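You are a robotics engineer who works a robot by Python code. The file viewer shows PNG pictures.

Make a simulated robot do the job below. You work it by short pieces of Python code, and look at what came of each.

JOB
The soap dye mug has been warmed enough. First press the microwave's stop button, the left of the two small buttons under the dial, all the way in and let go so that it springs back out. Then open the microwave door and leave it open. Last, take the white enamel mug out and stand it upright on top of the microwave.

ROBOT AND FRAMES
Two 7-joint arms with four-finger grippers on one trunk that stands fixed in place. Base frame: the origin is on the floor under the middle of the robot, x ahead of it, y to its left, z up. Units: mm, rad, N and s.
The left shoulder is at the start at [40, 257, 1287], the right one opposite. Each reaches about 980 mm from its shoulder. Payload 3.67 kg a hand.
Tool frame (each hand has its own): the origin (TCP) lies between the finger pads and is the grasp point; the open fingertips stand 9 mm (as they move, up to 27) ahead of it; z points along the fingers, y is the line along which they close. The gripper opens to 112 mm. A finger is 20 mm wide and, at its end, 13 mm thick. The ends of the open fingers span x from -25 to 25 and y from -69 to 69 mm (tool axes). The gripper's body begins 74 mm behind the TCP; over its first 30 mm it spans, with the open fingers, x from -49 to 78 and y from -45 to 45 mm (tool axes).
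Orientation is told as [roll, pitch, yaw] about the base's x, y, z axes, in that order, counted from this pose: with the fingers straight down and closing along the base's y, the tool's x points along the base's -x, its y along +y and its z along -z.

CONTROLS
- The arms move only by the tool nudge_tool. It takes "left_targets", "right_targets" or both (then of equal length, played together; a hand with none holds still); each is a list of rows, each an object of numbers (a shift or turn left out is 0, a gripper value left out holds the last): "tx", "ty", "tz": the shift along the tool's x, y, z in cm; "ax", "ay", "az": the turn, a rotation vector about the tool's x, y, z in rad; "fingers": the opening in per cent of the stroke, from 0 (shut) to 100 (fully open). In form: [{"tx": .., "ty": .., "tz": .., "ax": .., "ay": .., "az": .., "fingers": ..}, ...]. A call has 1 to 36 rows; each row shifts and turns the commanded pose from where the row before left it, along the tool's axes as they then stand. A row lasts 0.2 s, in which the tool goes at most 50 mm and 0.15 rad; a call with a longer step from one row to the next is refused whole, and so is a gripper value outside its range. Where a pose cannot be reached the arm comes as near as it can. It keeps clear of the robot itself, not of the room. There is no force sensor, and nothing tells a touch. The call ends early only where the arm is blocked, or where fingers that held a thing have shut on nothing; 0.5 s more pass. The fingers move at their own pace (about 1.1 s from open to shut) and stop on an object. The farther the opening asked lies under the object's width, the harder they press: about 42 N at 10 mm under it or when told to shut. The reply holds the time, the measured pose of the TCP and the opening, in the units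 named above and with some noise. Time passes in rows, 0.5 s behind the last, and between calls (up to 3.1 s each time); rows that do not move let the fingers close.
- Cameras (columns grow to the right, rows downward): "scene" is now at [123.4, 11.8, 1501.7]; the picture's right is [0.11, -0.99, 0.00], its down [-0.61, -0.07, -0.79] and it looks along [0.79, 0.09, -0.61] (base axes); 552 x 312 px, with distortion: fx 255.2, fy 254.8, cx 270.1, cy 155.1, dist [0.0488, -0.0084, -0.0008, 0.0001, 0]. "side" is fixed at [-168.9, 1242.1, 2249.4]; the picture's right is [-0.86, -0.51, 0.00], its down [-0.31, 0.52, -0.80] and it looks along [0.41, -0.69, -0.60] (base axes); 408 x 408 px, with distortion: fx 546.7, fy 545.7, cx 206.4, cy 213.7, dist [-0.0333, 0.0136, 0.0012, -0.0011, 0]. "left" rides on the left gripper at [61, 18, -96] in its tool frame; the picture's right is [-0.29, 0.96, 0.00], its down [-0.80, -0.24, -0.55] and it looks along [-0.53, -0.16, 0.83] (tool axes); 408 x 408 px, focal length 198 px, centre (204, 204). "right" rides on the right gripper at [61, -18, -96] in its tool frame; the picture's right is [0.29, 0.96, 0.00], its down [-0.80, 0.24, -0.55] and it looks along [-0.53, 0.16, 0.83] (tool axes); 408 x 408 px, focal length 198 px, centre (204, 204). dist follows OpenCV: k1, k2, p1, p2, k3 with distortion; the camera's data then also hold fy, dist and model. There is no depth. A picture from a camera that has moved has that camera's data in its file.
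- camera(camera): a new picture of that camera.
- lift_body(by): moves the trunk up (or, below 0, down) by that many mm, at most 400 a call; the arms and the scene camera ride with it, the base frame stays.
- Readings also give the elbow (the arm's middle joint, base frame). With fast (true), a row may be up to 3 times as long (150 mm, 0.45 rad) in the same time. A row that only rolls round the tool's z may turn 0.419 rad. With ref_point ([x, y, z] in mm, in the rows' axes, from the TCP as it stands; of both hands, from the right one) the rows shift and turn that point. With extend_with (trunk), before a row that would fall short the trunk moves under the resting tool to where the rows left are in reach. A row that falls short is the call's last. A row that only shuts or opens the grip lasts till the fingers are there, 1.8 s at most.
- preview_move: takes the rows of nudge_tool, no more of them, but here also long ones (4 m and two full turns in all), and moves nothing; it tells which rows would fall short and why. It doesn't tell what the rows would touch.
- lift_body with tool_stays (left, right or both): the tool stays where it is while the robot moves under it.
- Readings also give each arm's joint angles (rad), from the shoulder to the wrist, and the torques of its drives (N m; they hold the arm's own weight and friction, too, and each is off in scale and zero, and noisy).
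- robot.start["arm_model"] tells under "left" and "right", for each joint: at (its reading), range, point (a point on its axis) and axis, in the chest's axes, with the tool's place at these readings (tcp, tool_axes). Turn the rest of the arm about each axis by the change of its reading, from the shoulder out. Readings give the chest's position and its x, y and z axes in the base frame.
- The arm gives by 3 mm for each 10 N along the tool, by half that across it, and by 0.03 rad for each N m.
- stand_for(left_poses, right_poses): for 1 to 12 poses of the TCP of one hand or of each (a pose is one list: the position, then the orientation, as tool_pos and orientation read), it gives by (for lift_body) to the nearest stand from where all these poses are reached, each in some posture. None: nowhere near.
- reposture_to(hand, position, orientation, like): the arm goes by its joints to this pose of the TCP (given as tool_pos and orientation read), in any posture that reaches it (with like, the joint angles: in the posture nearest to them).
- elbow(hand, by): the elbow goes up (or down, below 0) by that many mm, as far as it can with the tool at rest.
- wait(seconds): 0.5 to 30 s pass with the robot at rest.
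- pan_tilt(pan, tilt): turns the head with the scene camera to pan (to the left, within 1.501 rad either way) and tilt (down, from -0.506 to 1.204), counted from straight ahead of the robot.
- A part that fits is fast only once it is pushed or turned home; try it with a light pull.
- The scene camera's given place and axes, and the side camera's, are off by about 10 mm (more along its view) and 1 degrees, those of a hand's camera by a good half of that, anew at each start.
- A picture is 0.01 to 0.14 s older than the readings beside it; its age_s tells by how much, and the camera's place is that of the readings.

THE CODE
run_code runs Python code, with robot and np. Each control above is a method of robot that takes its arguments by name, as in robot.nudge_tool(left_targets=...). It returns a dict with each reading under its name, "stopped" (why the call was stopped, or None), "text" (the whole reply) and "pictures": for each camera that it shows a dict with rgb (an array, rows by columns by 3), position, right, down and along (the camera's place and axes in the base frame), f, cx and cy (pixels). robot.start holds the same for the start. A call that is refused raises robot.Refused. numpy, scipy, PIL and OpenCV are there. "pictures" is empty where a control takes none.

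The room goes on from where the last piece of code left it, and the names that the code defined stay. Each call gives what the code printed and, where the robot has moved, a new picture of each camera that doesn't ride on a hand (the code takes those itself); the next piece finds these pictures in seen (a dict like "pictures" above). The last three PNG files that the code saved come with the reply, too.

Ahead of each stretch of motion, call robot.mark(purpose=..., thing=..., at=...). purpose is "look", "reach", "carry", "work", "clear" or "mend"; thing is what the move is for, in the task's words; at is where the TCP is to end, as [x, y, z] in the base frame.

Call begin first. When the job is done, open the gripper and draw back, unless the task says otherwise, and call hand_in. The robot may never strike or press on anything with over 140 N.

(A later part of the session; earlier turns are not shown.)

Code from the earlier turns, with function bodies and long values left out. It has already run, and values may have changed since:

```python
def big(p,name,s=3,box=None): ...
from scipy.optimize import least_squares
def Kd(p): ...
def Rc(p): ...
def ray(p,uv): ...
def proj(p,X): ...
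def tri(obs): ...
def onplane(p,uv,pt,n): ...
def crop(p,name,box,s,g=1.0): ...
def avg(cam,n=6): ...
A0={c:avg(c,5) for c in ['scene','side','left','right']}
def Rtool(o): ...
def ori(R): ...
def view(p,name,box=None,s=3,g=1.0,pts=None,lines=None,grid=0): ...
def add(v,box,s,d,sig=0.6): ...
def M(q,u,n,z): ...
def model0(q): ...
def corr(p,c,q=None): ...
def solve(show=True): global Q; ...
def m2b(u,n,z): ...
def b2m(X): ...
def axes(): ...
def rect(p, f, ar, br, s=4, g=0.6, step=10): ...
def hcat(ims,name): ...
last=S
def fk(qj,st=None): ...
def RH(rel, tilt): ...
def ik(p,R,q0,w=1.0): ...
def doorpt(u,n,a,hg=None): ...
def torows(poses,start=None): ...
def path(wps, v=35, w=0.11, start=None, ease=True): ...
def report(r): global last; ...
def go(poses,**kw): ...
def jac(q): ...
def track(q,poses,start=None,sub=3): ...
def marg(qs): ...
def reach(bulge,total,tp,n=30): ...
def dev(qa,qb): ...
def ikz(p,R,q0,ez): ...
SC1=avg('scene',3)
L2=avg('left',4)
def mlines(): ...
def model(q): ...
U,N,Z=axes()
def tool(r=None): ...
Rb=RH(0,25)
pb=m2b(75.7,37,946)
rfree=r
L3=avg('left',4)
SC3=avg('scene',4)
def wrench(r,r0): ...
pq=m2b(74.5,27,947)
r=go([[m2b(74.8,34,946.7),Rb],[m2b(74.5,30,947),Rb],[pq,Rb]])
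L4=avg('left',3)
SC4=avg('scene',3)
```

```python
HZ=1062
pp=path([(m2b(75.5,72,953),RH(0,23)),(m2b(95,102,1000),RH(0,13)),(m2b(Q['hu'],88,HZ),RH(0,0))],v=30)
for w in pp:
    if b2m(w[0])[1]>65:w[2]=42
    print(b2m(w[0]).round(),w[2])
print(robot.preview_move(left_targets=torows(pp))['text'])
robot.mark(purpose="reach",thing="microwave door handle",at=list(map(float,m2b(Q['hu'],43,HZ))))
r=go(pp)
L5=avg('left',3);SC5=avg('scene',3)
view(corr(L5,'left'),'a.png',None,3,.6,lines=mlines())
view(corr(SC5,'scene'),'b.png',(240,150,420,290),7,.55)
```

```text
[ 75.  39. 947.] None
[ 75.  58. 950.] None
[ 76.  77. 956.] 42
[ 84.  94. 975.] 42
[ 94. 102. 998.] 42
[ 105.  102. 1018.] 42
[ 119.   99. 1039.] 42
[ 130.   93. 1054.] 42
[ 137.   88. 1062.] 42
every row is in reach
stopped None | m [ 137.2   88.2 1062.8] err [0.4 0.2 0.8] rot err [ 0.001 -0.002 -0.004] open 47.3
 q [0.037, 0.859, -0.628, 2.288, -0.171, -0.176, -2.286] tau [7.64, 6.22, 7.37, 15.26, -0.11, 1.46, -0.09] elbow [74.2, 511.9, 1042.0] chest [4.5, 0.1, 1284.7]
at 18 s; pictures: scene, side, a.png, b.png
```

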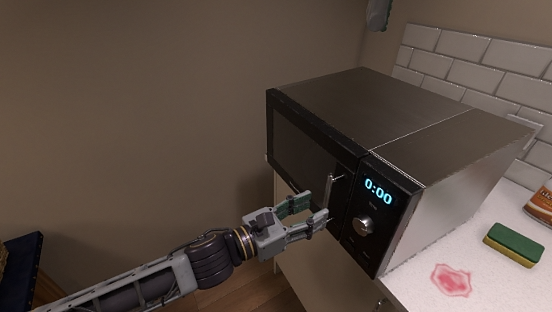

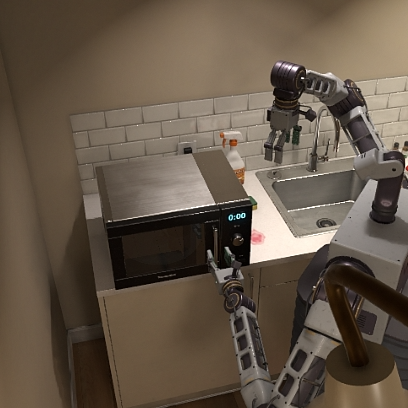

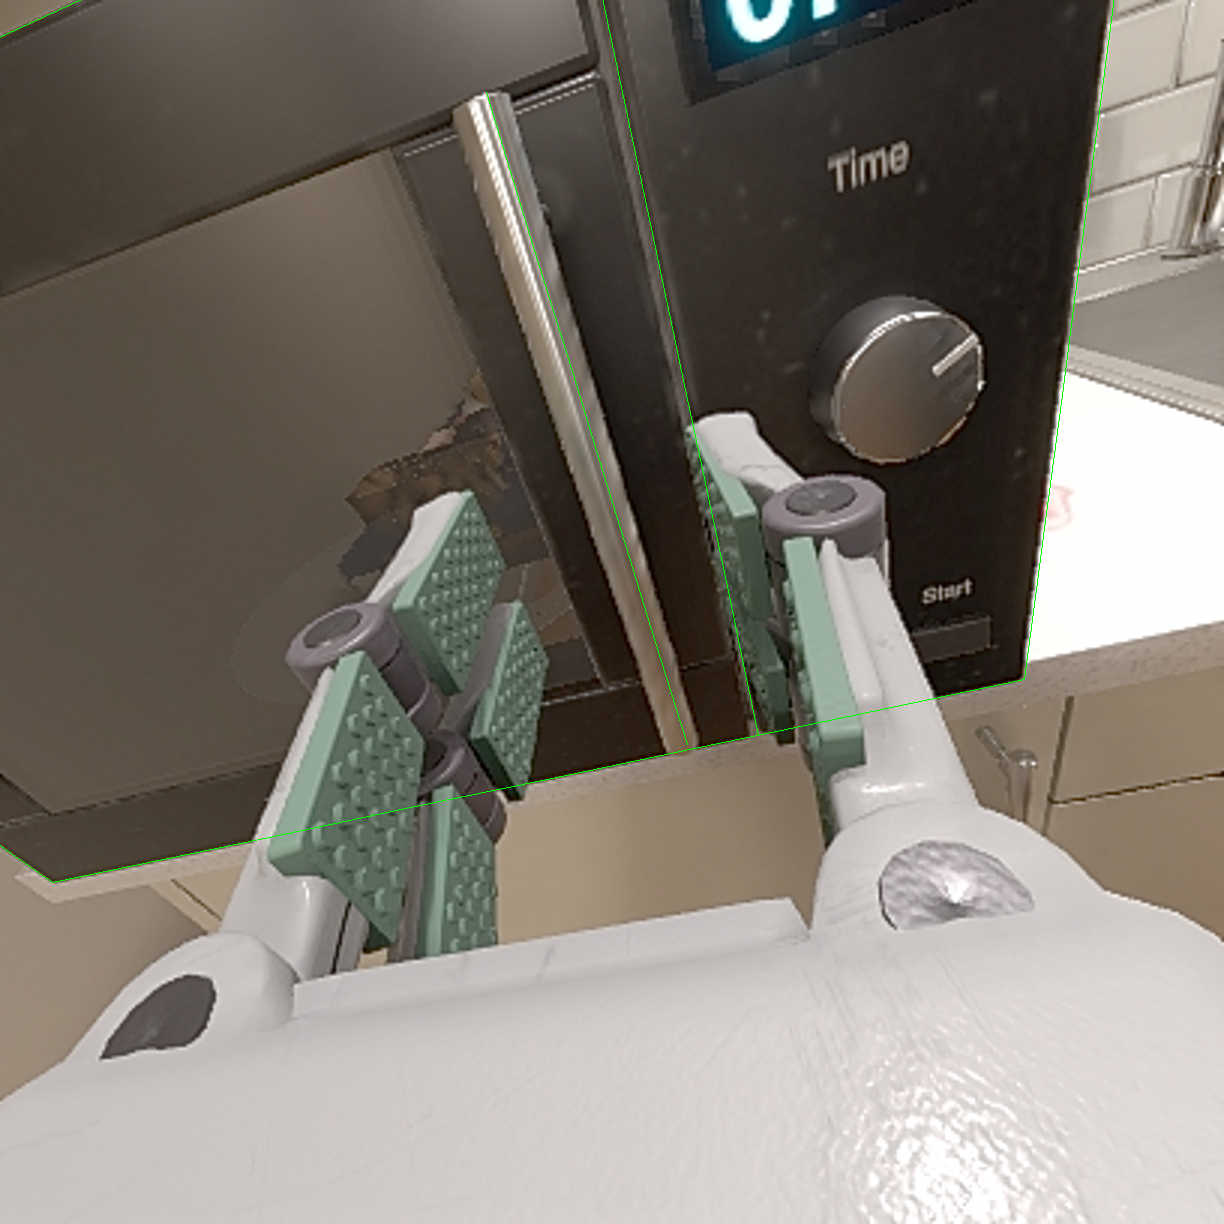

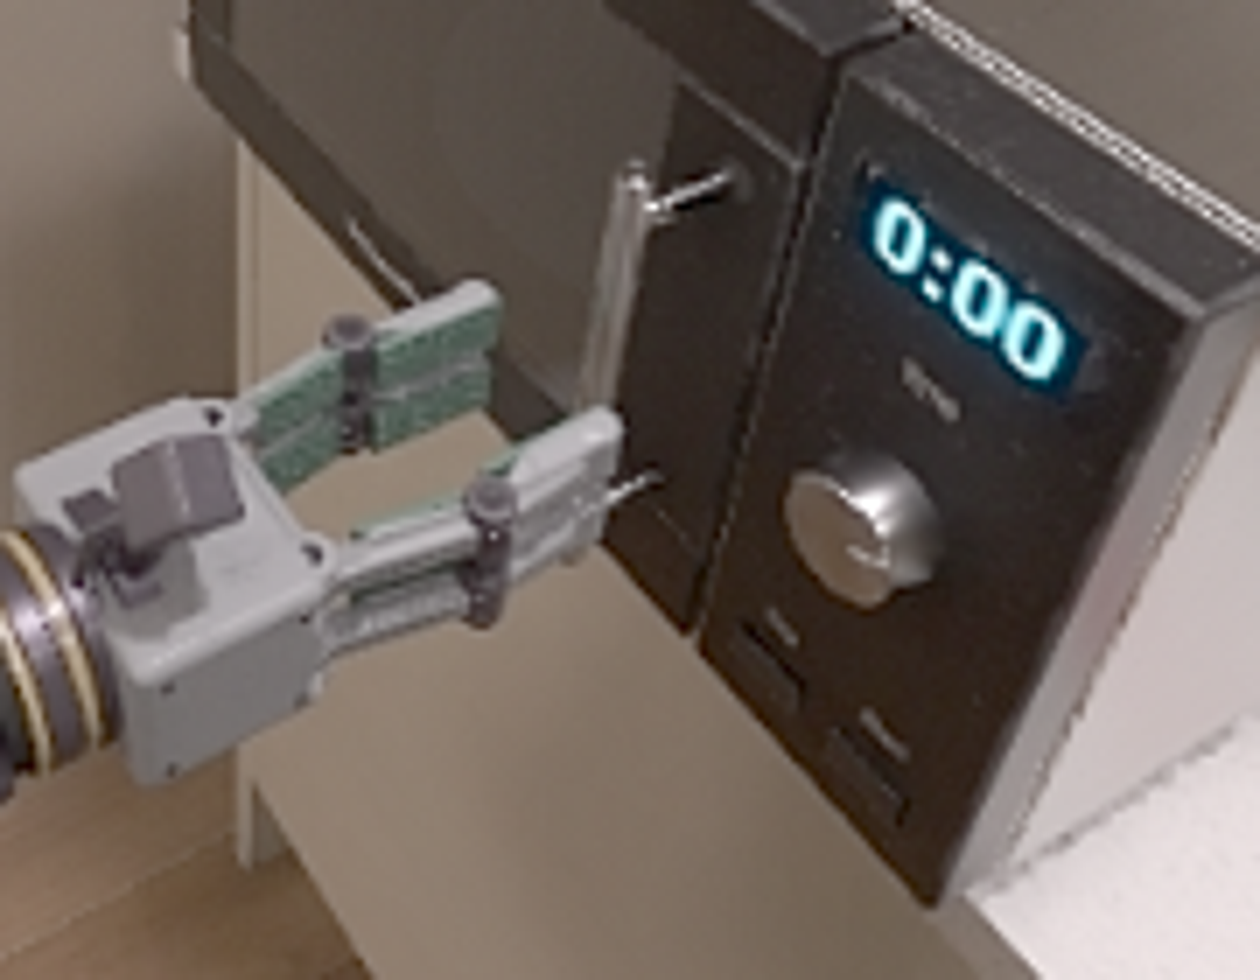

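```python
c=corr(A0['right'],'right')
for uv in[(452,335),(598,538),(440,345),(597,551)]: print(b2m(onplane(c,np.array(uv)/5+[60,100],[0,0,Q['zt']],Z)))
c=corr(L5,'left')
for uv in[(453,112),(512,95),(560,440),(604,425),(666,745),(696,740)]: print(b2m(onplane(c,np.array(uv)/3,m2b(0,Q['hn'],0),N)))
HG=np.array([478.,-14.]);GP=(137.7,42)
def arc(angs,relf,hg=None,gp=None,z=HZ): return [[m2b(*doorpt(*(gp or GP),a,hg),z),RH(relf(a),0),None] for a in angs]
for k in(.25,.35,.45):
    ps=[[m2b(*GP,HZ),RH(0,0)]]+arc(np.arange(5,101,5),lambda a:-k*a)
    qs=track(last['left_joint angles'],ps)
    print(k,robot.preview_move(left_targets=torows(ps))['text'])
    for i in range(0,21,4):print(qs[i],b2m(fk(qs[i])[2][3]).round(),b2m(fk(qs[i])[2][5]).round())
```

```text
[  -2.04   -26.732 1195.5  ]
[ 111.179  -28.887 1195.5  ]
[  -0.86  -33.68 1195.5 ]
[ 117.215  -33.275 1195.5  ]
[ 143.746   40.43  1148.92 ]
[ 132.277   40.43  1148.145]
[ 144.577   40.43  1084.809]
[ 133.184   40.43  1085.282]
[143.851  40.43  973.972]
[133.416  40.43  973.342]
0.25 left hand would fall short: row 21 (row 21: the arm is stretched; short by 4.0 mm and 0.0 rad; the last pose is in reach with the trunk moved by -50.0 mm; with extend_with the robot looks for a place from which the rows are in reach)
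[ 0.216  0.775 -0.755  2.176 -0.138 -0.21  -2.306] [ 179.  661. 1030.] [ 138.  264. 1062.]
[-0.19   1.085 -0.364  2.289 -0.084  0.106 -2.219] [ 174.  773. 1109.] [ 197.  376. 1062.]
[-0.729  1.247  0.223  2.17   0.01   0.516 -2.158] [ 165.  825. 1187.] [ 292.  466. 1062.]
[-0.762  1.355  0.329  1.843  0.035  0.896 -2.062] [ 188.  815. 1218.] [ 414.  523. 1062.]
[ 0.258  1.305 -0.527  1.332 -0.095  1.255 -1.894] [ 236.  753. 1188.] [ 550.  539. 1062.]
[ 1.459  0.49  -0.89  -0.528 -0.773  2.142 -2.024] [ 289.  428. 1270.] [ 643.  515. 1104.]
0.35 left hand would fall short: row 20, 21 (row 20: joint 6 at its end (1 is at the shoulder); short by 4.0 mm and 0.0 rad; no clear posture reaches the last pose from here; it does with the tool turned by [0.0, 0.0, 0.524] rad about the base axes; with extend_with the robot looks for a place from which the rows are in reach)
[ 0.216  0.775 -0.755  2.176 -0.138 -0.21  -2.306] [ 179.  661. 1030.] [ 138.  264. 1062.]
[-0.153  1.115 -0.393  2.273 -0.06   0.145 -2.217] [ 182.  771. 1117.] [ 204.  375. 1062.]
[-0.695  1.317  0.185  2.128  0.053  0.593 -2.172] [ 182.  817. 1202.] [ 307.  463. 1062.]
[-0.649  1.493  0.153  1.769  0.144  1.02  -2.133] [ 217.  794. 1248.] [ 436.  516. 1062.]
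[-1.21   2.031  0.33   1.194  0.644  1.548 -2.305] [ 297.  657. 1316.] [ 578.  526. 1062.]
[-1.735  2.375  0.367  0.335  1.057  2.019 -2.063] [ 305.  543. 1213.] [ 679.  513. 1071.]
0.45 left hand would fall short: row 20, 21 (row 20: joint 6 at its end (1 is at the shoulder); short by 28.0 mm and 0.035 rad; no clear posture reaches the last pose from here; with extend_with the robot looks for a place from which the rows are in reach)
[ 0.216  0.775 -0.755  2.176 -0.138 -0.21  -2.306] [ 179.  661. 1030.] [ 138.  264. 1062.]
[-0.111  1.144 -0.429  2.256 -0.038  0.184 -2.215] [ 191.  769. 1126.] [ 212.  374. 1062.]
[-0.632  1.4    0.108  2.085  0.117  0.673 -2.205] [ 200.  805. 1221.] [ 322.  458. 1062.]
[-0.855  1.719  0.223  1.693  0.352  1.172 -2.28 ] [ 251.  754. 1301.] [ 457.  506. 1062.]
[-1.339  2.104  0.423  1.045  0.604  1.706 -2.271] [ 305.  628. 1301.] [ 604.  510. 1062.]
[-2.158  2.548  0.512 -0.214  1.323  2.347 -1.881] [ 255.  519. 1096.] [ 649.  495. 1022.]
at 18 s; pictures: scene, side
```

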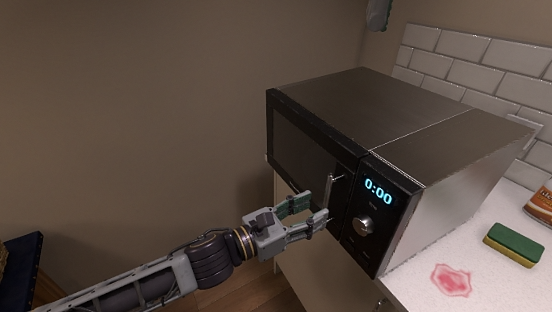

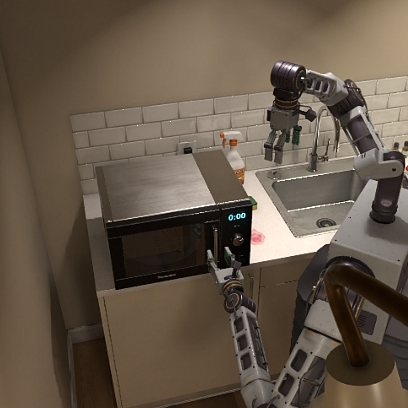

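```python
GP=(138.4,42);HG=np.array([478.,-16.])
pg=m2b(*GP,HZ)
pp=[[m2b(137.5,76,HZ),RH(0,0),38],[m2b(138.2,58,HZ),RH(0,0),34],[m2b(138.4,46,HZ),RH(0,0),30],[pg,RH(0,0),30],[pg,RH(0,0),0]]
r=go(pp);rg=r
if 6<r['left_opening']<16:
    pp=arc([.7,1.8,3.2,5,7.5,11,15,19,23,26.5,28],lambda a:-.25*a)
    robot.mark(purpose="work",thing="microwave door",at=list(map(float,pp[-1][0])))
    r=go(pp)
L6=avg('left',3);SC6=avg('scene',3);SD6=avg('side',3);RR6=avg('right',3)
def doorlines(a,hg=None,th=29):
    f=lambda u,n,z:m2b(*doorpt(u,n,a,hg),z);u0,u1,zb,zt=112,Q['W'],Q['zb'],Q['zt']
    return [[f(u0,0,zb),f(u1,0,zb),f(u1,0,zt),f(u0,0,zt),f(u0,0,zb),f(u0,-th,zb),f(u0,-th,zt),f(u1,-th,zt),f(u1,0,zt)],[f(u0,0,zt),f(u0,-th,zt)],[f(138.4,Q['hn'],Q['hb']),f(138.4,Q['hn'],Q['ht'])]]
view(corr(L6,'left'),'a.png',None,3,.6,lines=doorlines(28))
view(corr(SC6,'scene'),'b.png',(170,60,430,290),5,.55,lines=doorlines(28)+mlines()[:1])
view(corr(SD6,'side'),'c.png',(80,180,270,350),7,.55,lines=doorlines(28)+mlines()[:1])
```

```text
stopped None | m [ 136.7   42.5 1061.7] err [-1.7  0.5 -0.3] rot err [ 0.002 -0.     0.   ] open 11.3
 q [0.195, 0.766, -0.744, 2.187, -0.14, -0.215, -2.323] tau [9.54, 5.14, 7.91, 12.72, -0.09, 0.95, -0.01] elbow [117.4, 484.4, 1029.0] chest [3.0, 0.1, 1285.9]
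stopped None | m [ 194.2  198.3 1061.6] err [-11.1   3.6  -0.4] rot err [-0.023  0.008 -0.   ] open 11.3
 q [-0.422, 1.192, -0.136, 2.278, 0.044, 0.284, -2.283] tau [10.45, 9.23, 15.62, -3.61, 1.17, -4.59, 0.1] elbow [14.4, 582.4, 1150.6] chest [-0.9, -0.1, 1287.3]
at 23 s; pictures: scene, side, a.png, b.png, c.png
```

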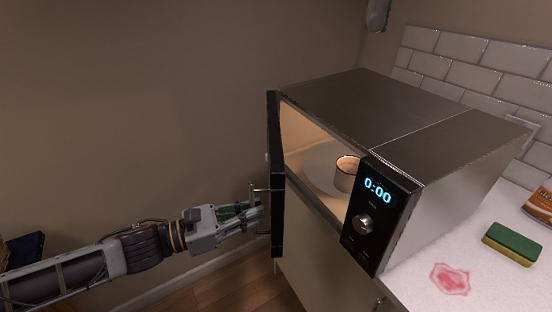

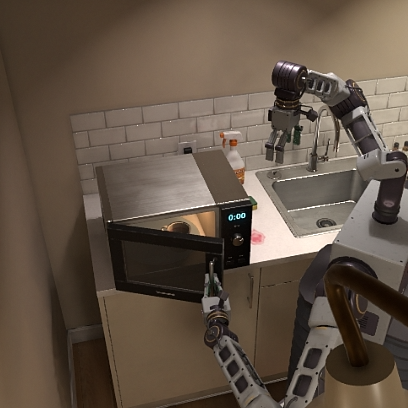

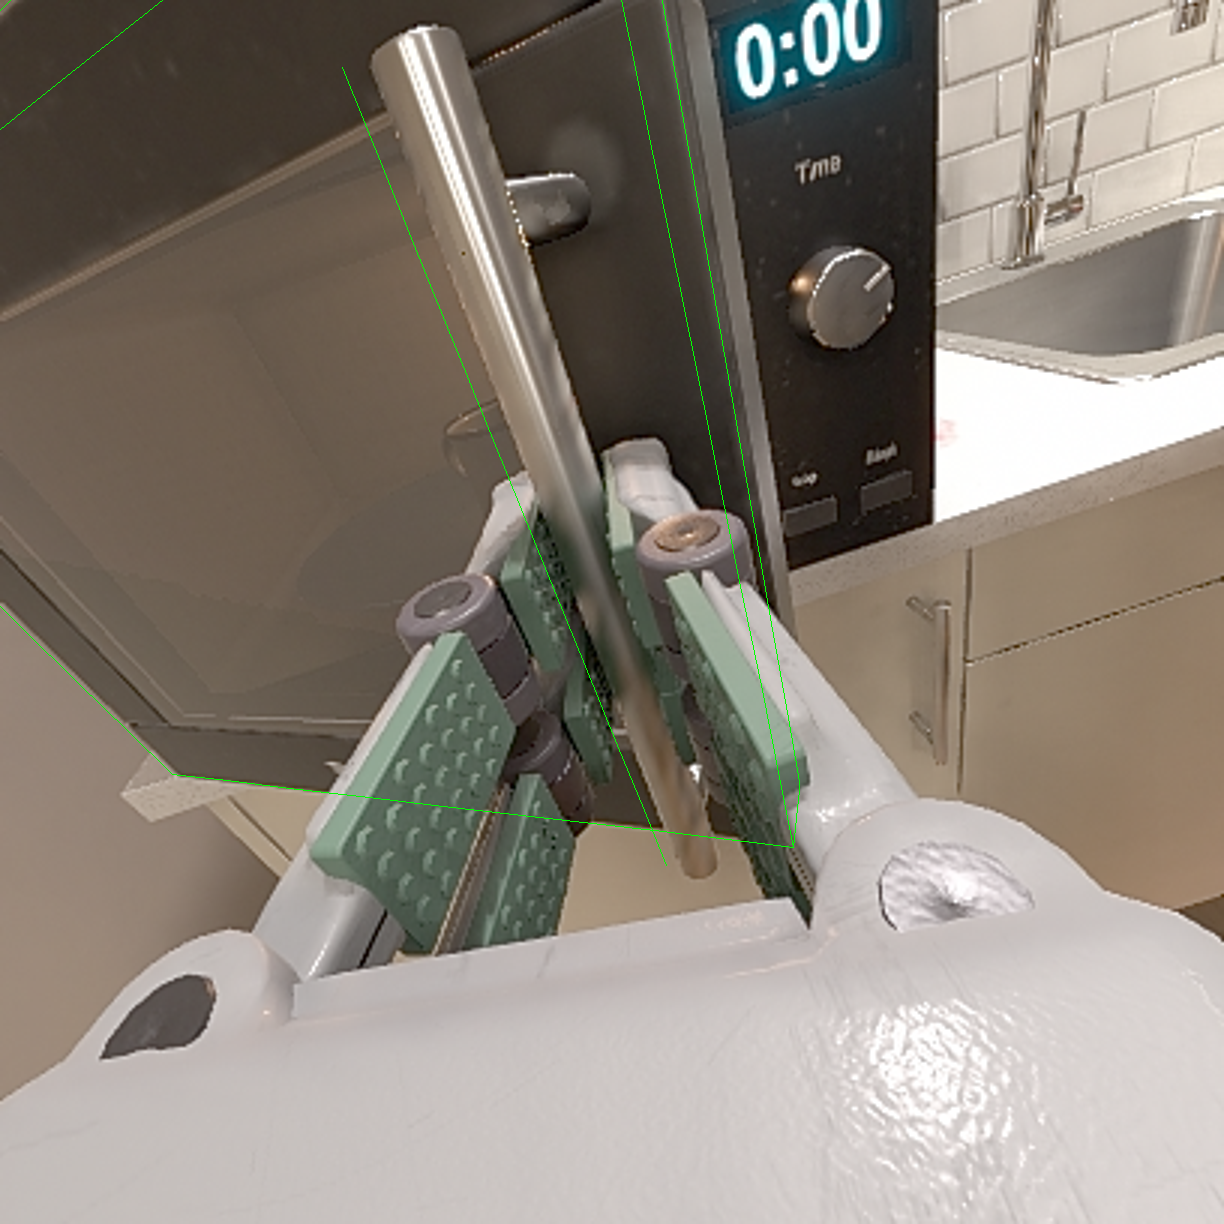

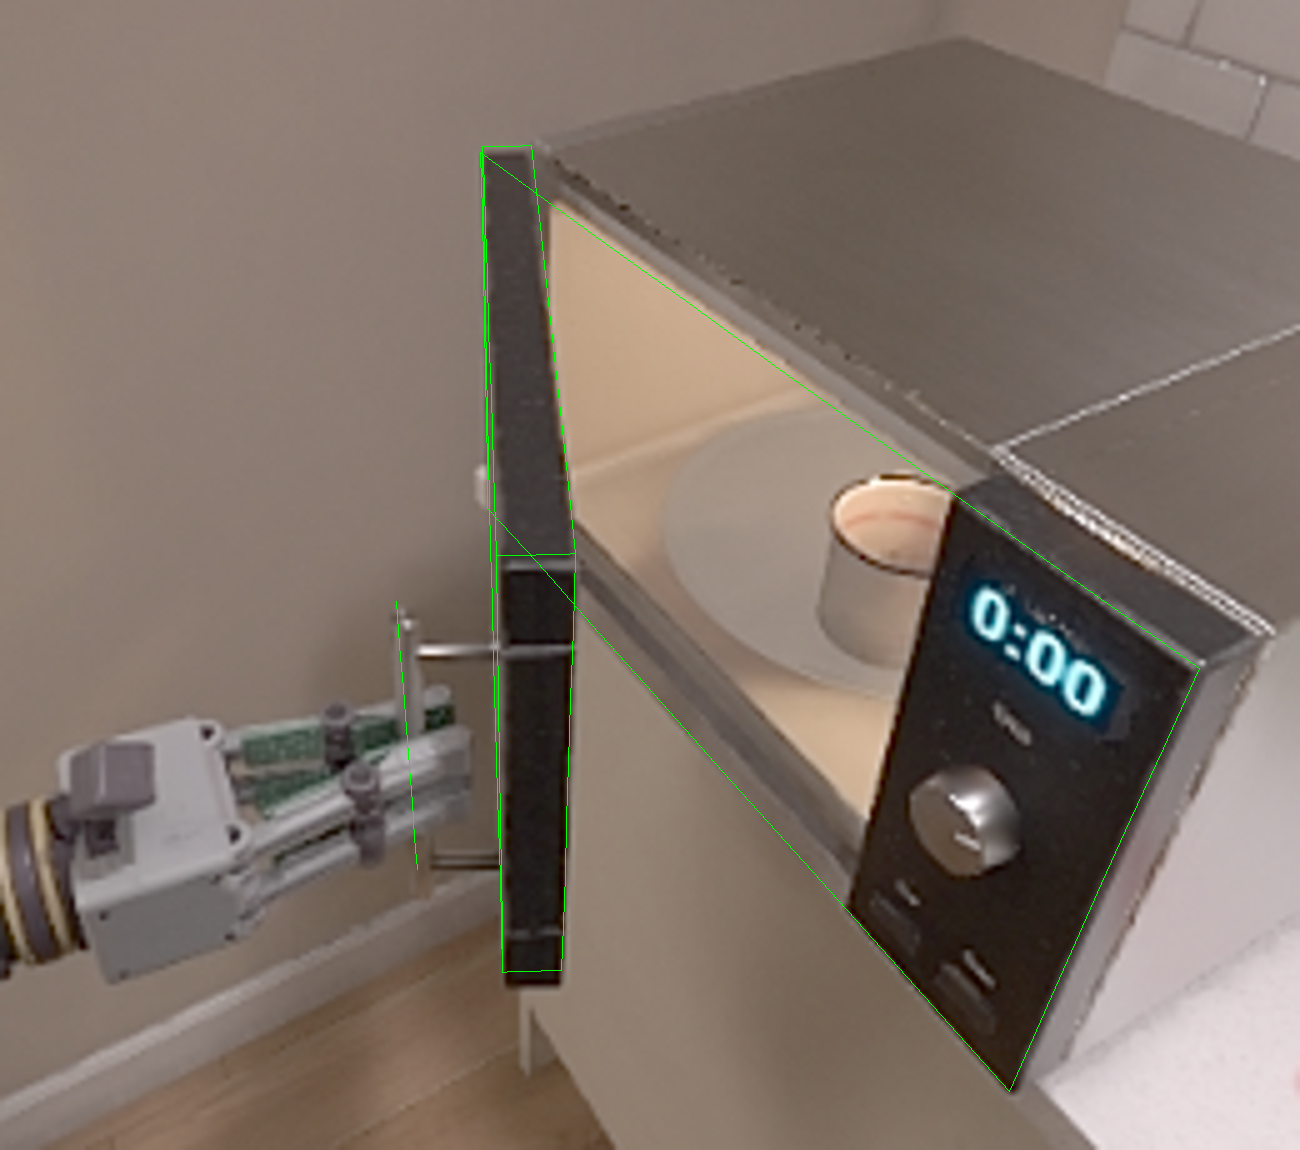

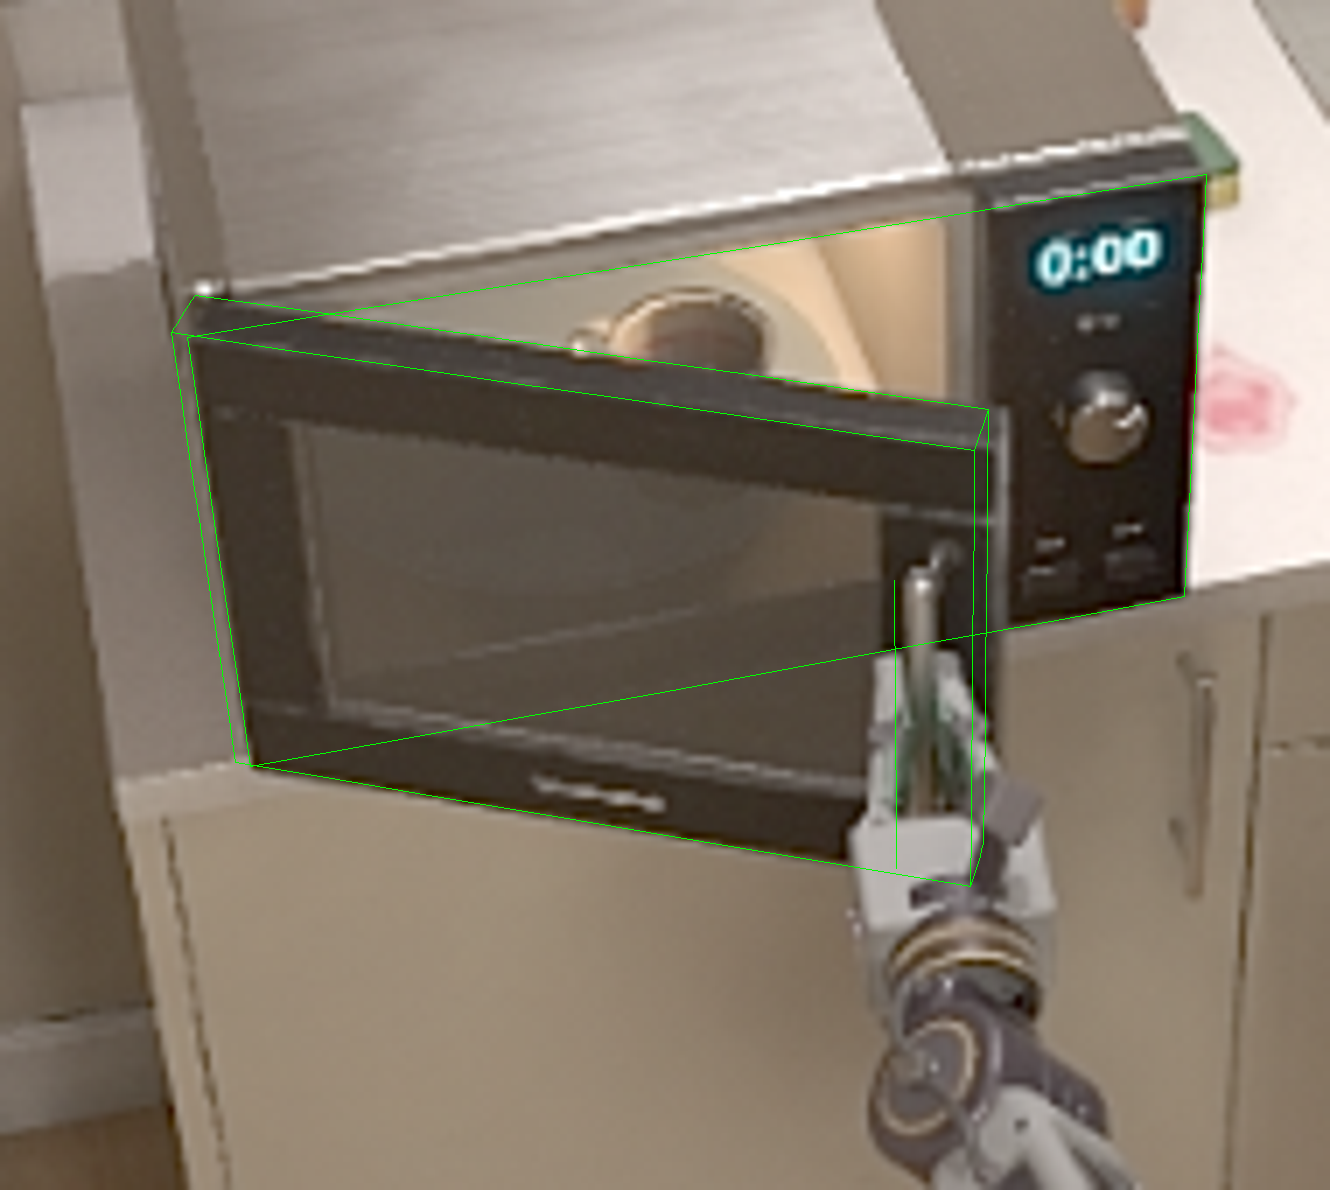

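```python
HG=np.array([484.,0.5]);BAR=(136.7,40.4)
def arc2(angs):
    out=[]
    for a in angs:
        R=RH(-.27*a+.02*28,0);out.append([m2b(*doorpt(*BAR,a),HZ)-2.5*R[:,2],R,None])
    return out
print(b2m(arc2([27.5])[0][0]))
pp=arc2([29.5,33,38,43,48,53,58,63,68,73,77.5,81.5,85,87.5,88.6,89])
t=robot.preview_move(left_targets=torows(pp))['text'];print(t)
if t.startswith('every'):
    robot.mark(purpose="work",thing="microwave door",at=list(map(float,pp[-1][0])))
    r=go(pp)
L7=avg('left',3);SC7=avg('scene',4);SD7=avg('side',4);RR7=avg('right',3)
view(corr(L7,'left'),'a.png',None,3,.8,lines=doorlines(89))
view(corr(SC7,'scene'),'b.png',(20,60,430,290),4,.7,lines=doorlines(89)+mlines()[:1])
view(corr(SD7,'side'),'c.png',(60,180,280,408),6,.7,lines=doorlines(89)+mlines()[:1])
```

```text
[ 194.664  198.739 1062.   ]
every row is in reach
stopped None | m [ 518.3  351.8 1062.2] err [-0.5  1.1  0.2] rot err [-0.009  0.     0.   ] open 11.3
 q [0.363, 1.084, -0.312, 1.061, -0.436, 1.518, -1.716] tau [12.25, 18.4, 9.57, 6.32, 1.23, -0.22, 0.04] elbow [131.2, 564.5, 1135.3] chest [4.9, 2.6, 1285.3]
at 28 s; pictures: scene, side, a.png, b.png, c.png
```

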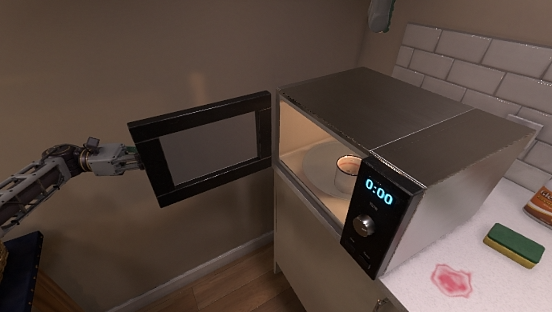

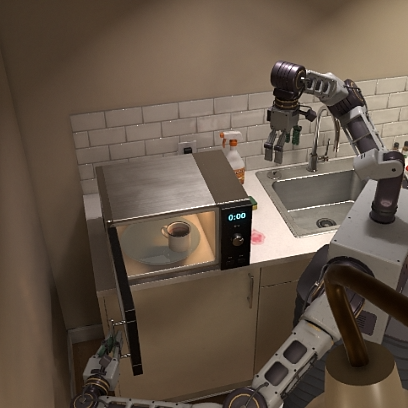

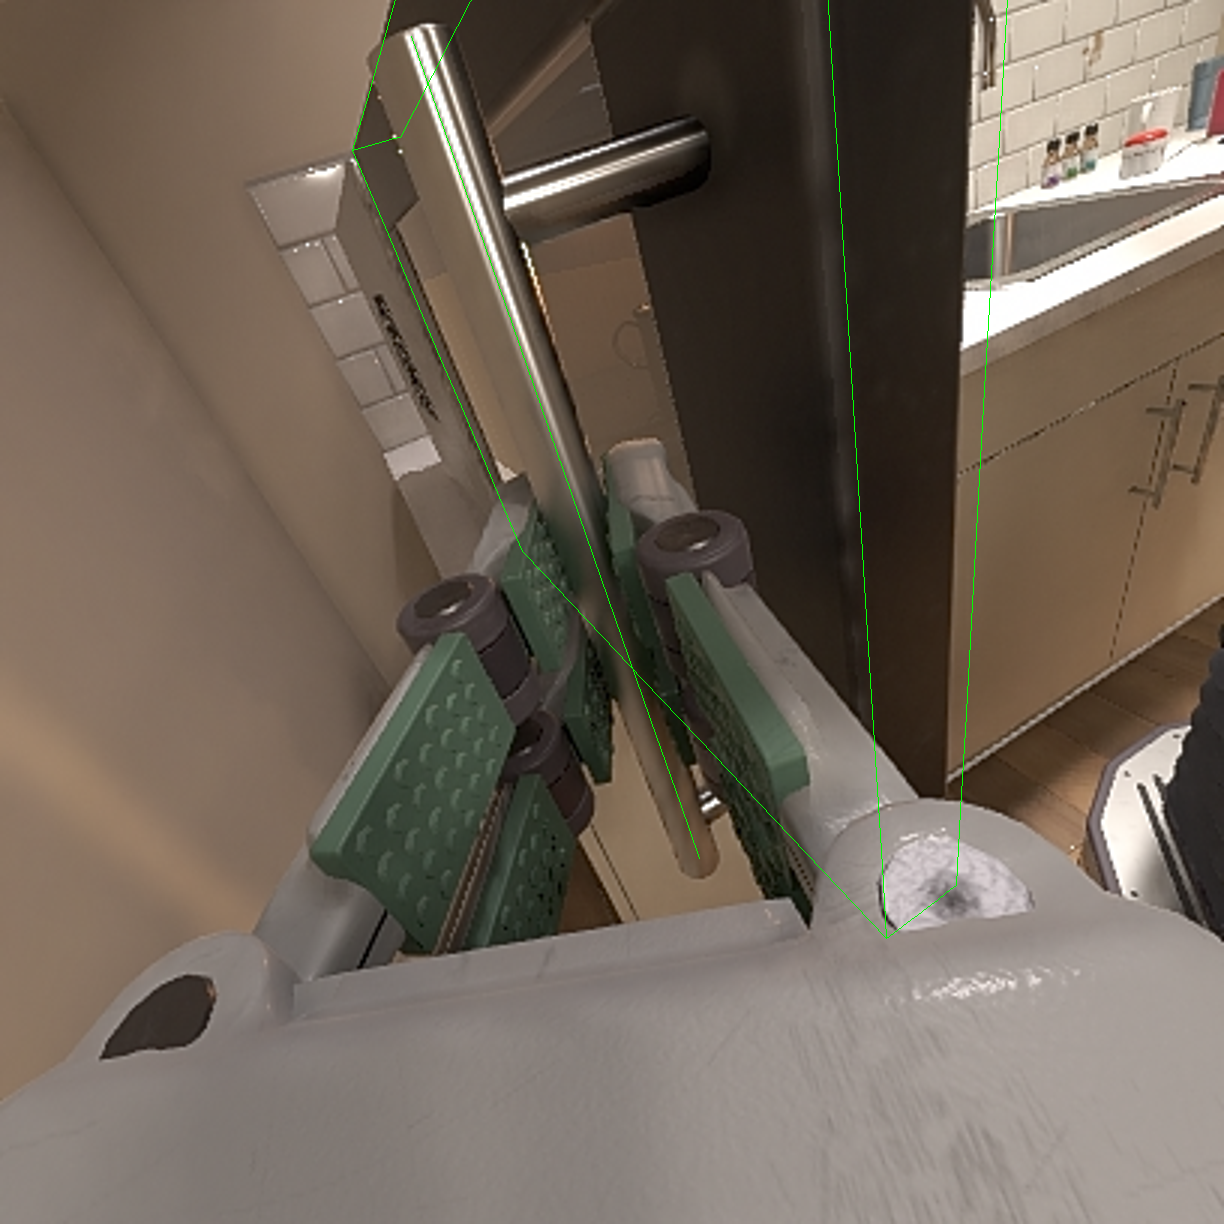

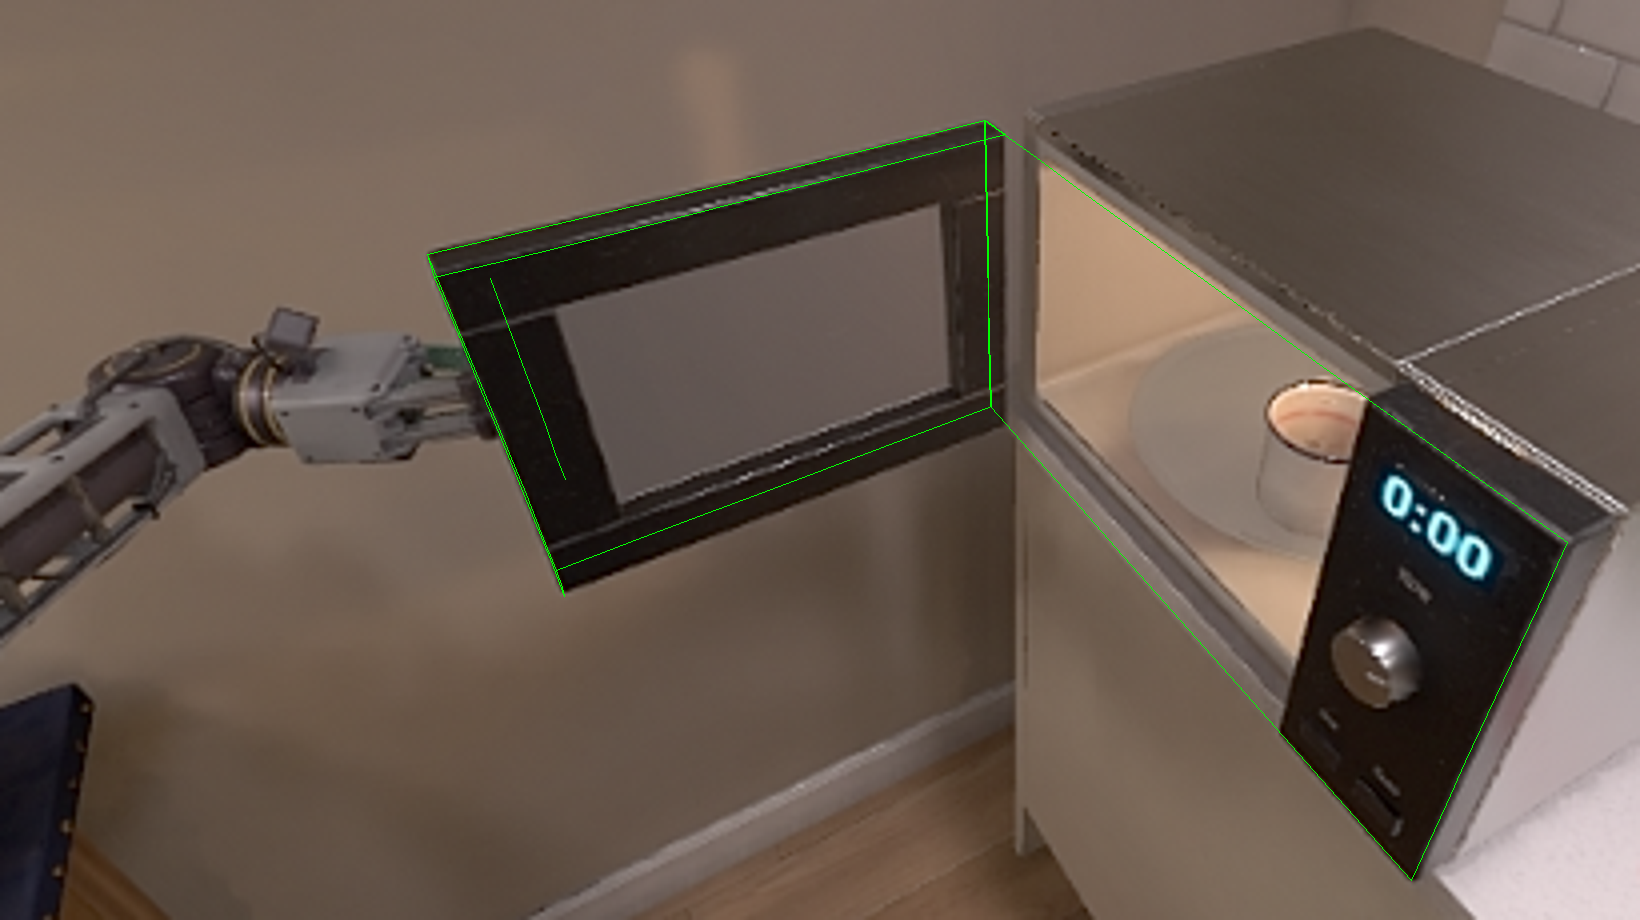

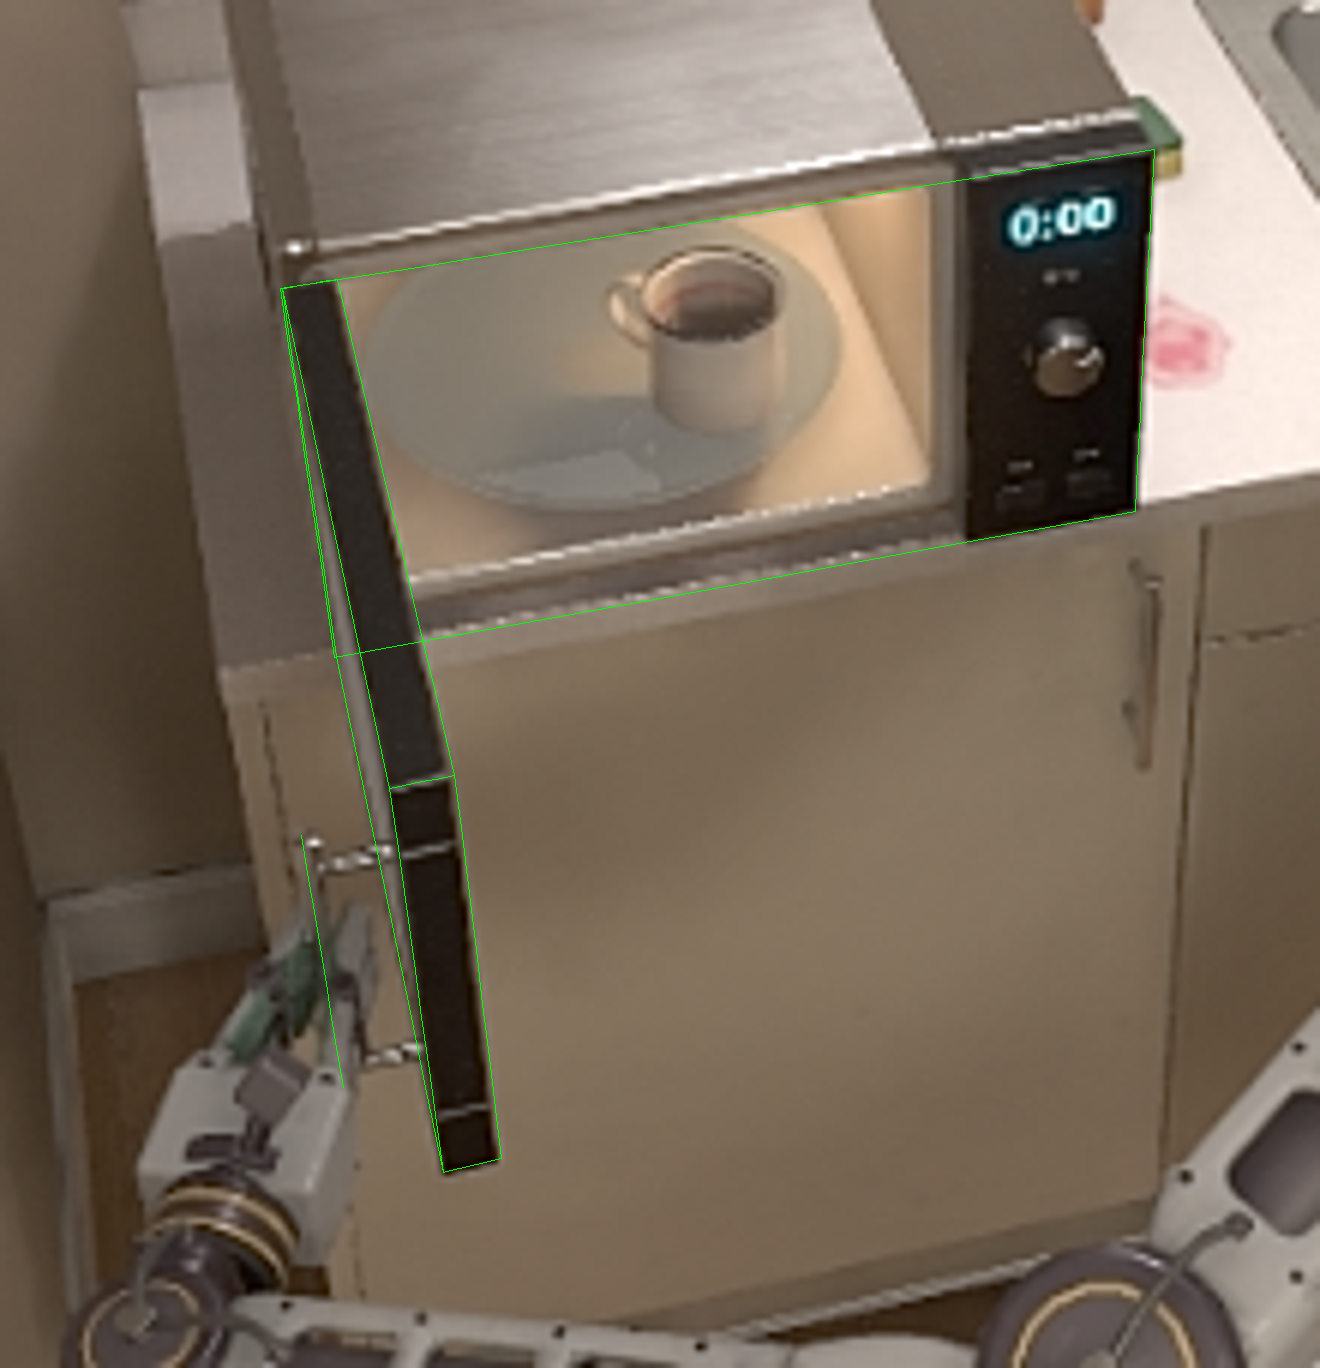

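```python
cs,cd=corr(SC7,'scene'),corr(SD7,'side')
fs=lambda uv:np.array(uv)/4+[20,60];fd=lambda uv:np.array(uv)/6+[60,180]
for c,uv in[(cs,fs((1039,160))),(cs,fs((1038,396))),(cs,fs((1296,668))),(cs,fs((1300,345))),(cd,fd((932,185))),(cd,fd((928,485))),(cd,fd((410,585))),(cd,fd((600,238)))]:
    print(b2m(onplane(c,uv,m2b(0,-30,0),N)))
def circ(u,n,z,r): return [m2b(u+r*np.cos(t),n+r*np.sin(t),z) for t in np.linspace(0,2*np.pi,37)]
rim=[(cs,fs(x)) for x in[(1265,415),(1280,445),(1330,461),(1315,380),(1278,390),(1360,390)]]+[(cd,fd(x)) for x in[(641,297),(710,246),(783,290),(715,341),(665,328),(765,322)]]
def fitrim(rim,x0):
    def f(x): return [np.linalg.norm(b2m(onplane(c,uv,[0,0,x[2]],Z))[:2]-x[:2])-x[3] for c,uv in rim]
    s=least_squares(f,x0);return s.x,s.fun
MG,e=fitrim(rim,[228,-137,1040,40]);print(MG,e)
for z in(955,960,965,970): print(z,b2m(onplane(cd,fd((720,433)),[0,0,z],Z)),b2m(onplane(cs,fs((1300,533)),[0,0,z],Z)))
tt=[(cs,fs(x)) for x in[(1128,420),(1165,350),(1240,327),(1180,500),(1300,553)]]+[(cd,fd(x)) for x in[(841,340),(600,513),(450,478),(790,255),(760,460),(385,330)]]
print(fitrim(tt,[295,-190,960,135]))
print(b2m(onplane(cd,fd((610,300)),[0,0,1015],Z)))
view(cs,'a.png',(290,130,380,210),12,1,lines=[circ(*MG),circ(MG[0],MG[1],962,MG[3]-2)])
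view(cd,'b.png',(140,205,220,270),14,1,lines=[circ(*MG),circ(MG[0],MG[1],962,MG[3]-2)])
```

```text
[ 456.603  -30.    1168.237]
[452.206 -30.    947.667]
[128.507 -30.    944.342]
[ 179.211  -30.    1171.2  ]
[ 119.994  -30.    1172.862]
[122.001 -30.    949.501]
[435.183 -30.    943.317]
[ 309.01   -30.    1172.763]
[ 228.296 -131.649 1040.619   44.592] [-0.116  4.423  0.552  0.066 -0.538 -0.762 -0.922  3.068 -2.753  1.034 -1.642 -2.41 ]
955 [ 233.747 -103.141  955.   ] [ 211.04  -107.108  955.   ]
960 [234.818 -97.367 960.   ] [ 207.819 -103.049  960.   ]
965 [235.89  -91.593 965.   ] [204.597 -98.989 965.   ]
970 [236.961 -85.819 970.   ] [201.375 -94.929 970.   ]
(array([ 287.929, -184.721,  967.62 ,  145.592]), array([-1.076,  1.71 , -1.324, -3.595, -3.736,  0.957,  6.43 ,  1.662,  2.875, -1.176, -2.726]))
[ 285.088 -174.2   1015.   ]
at 28 s; pictures: a.png, b.png
```

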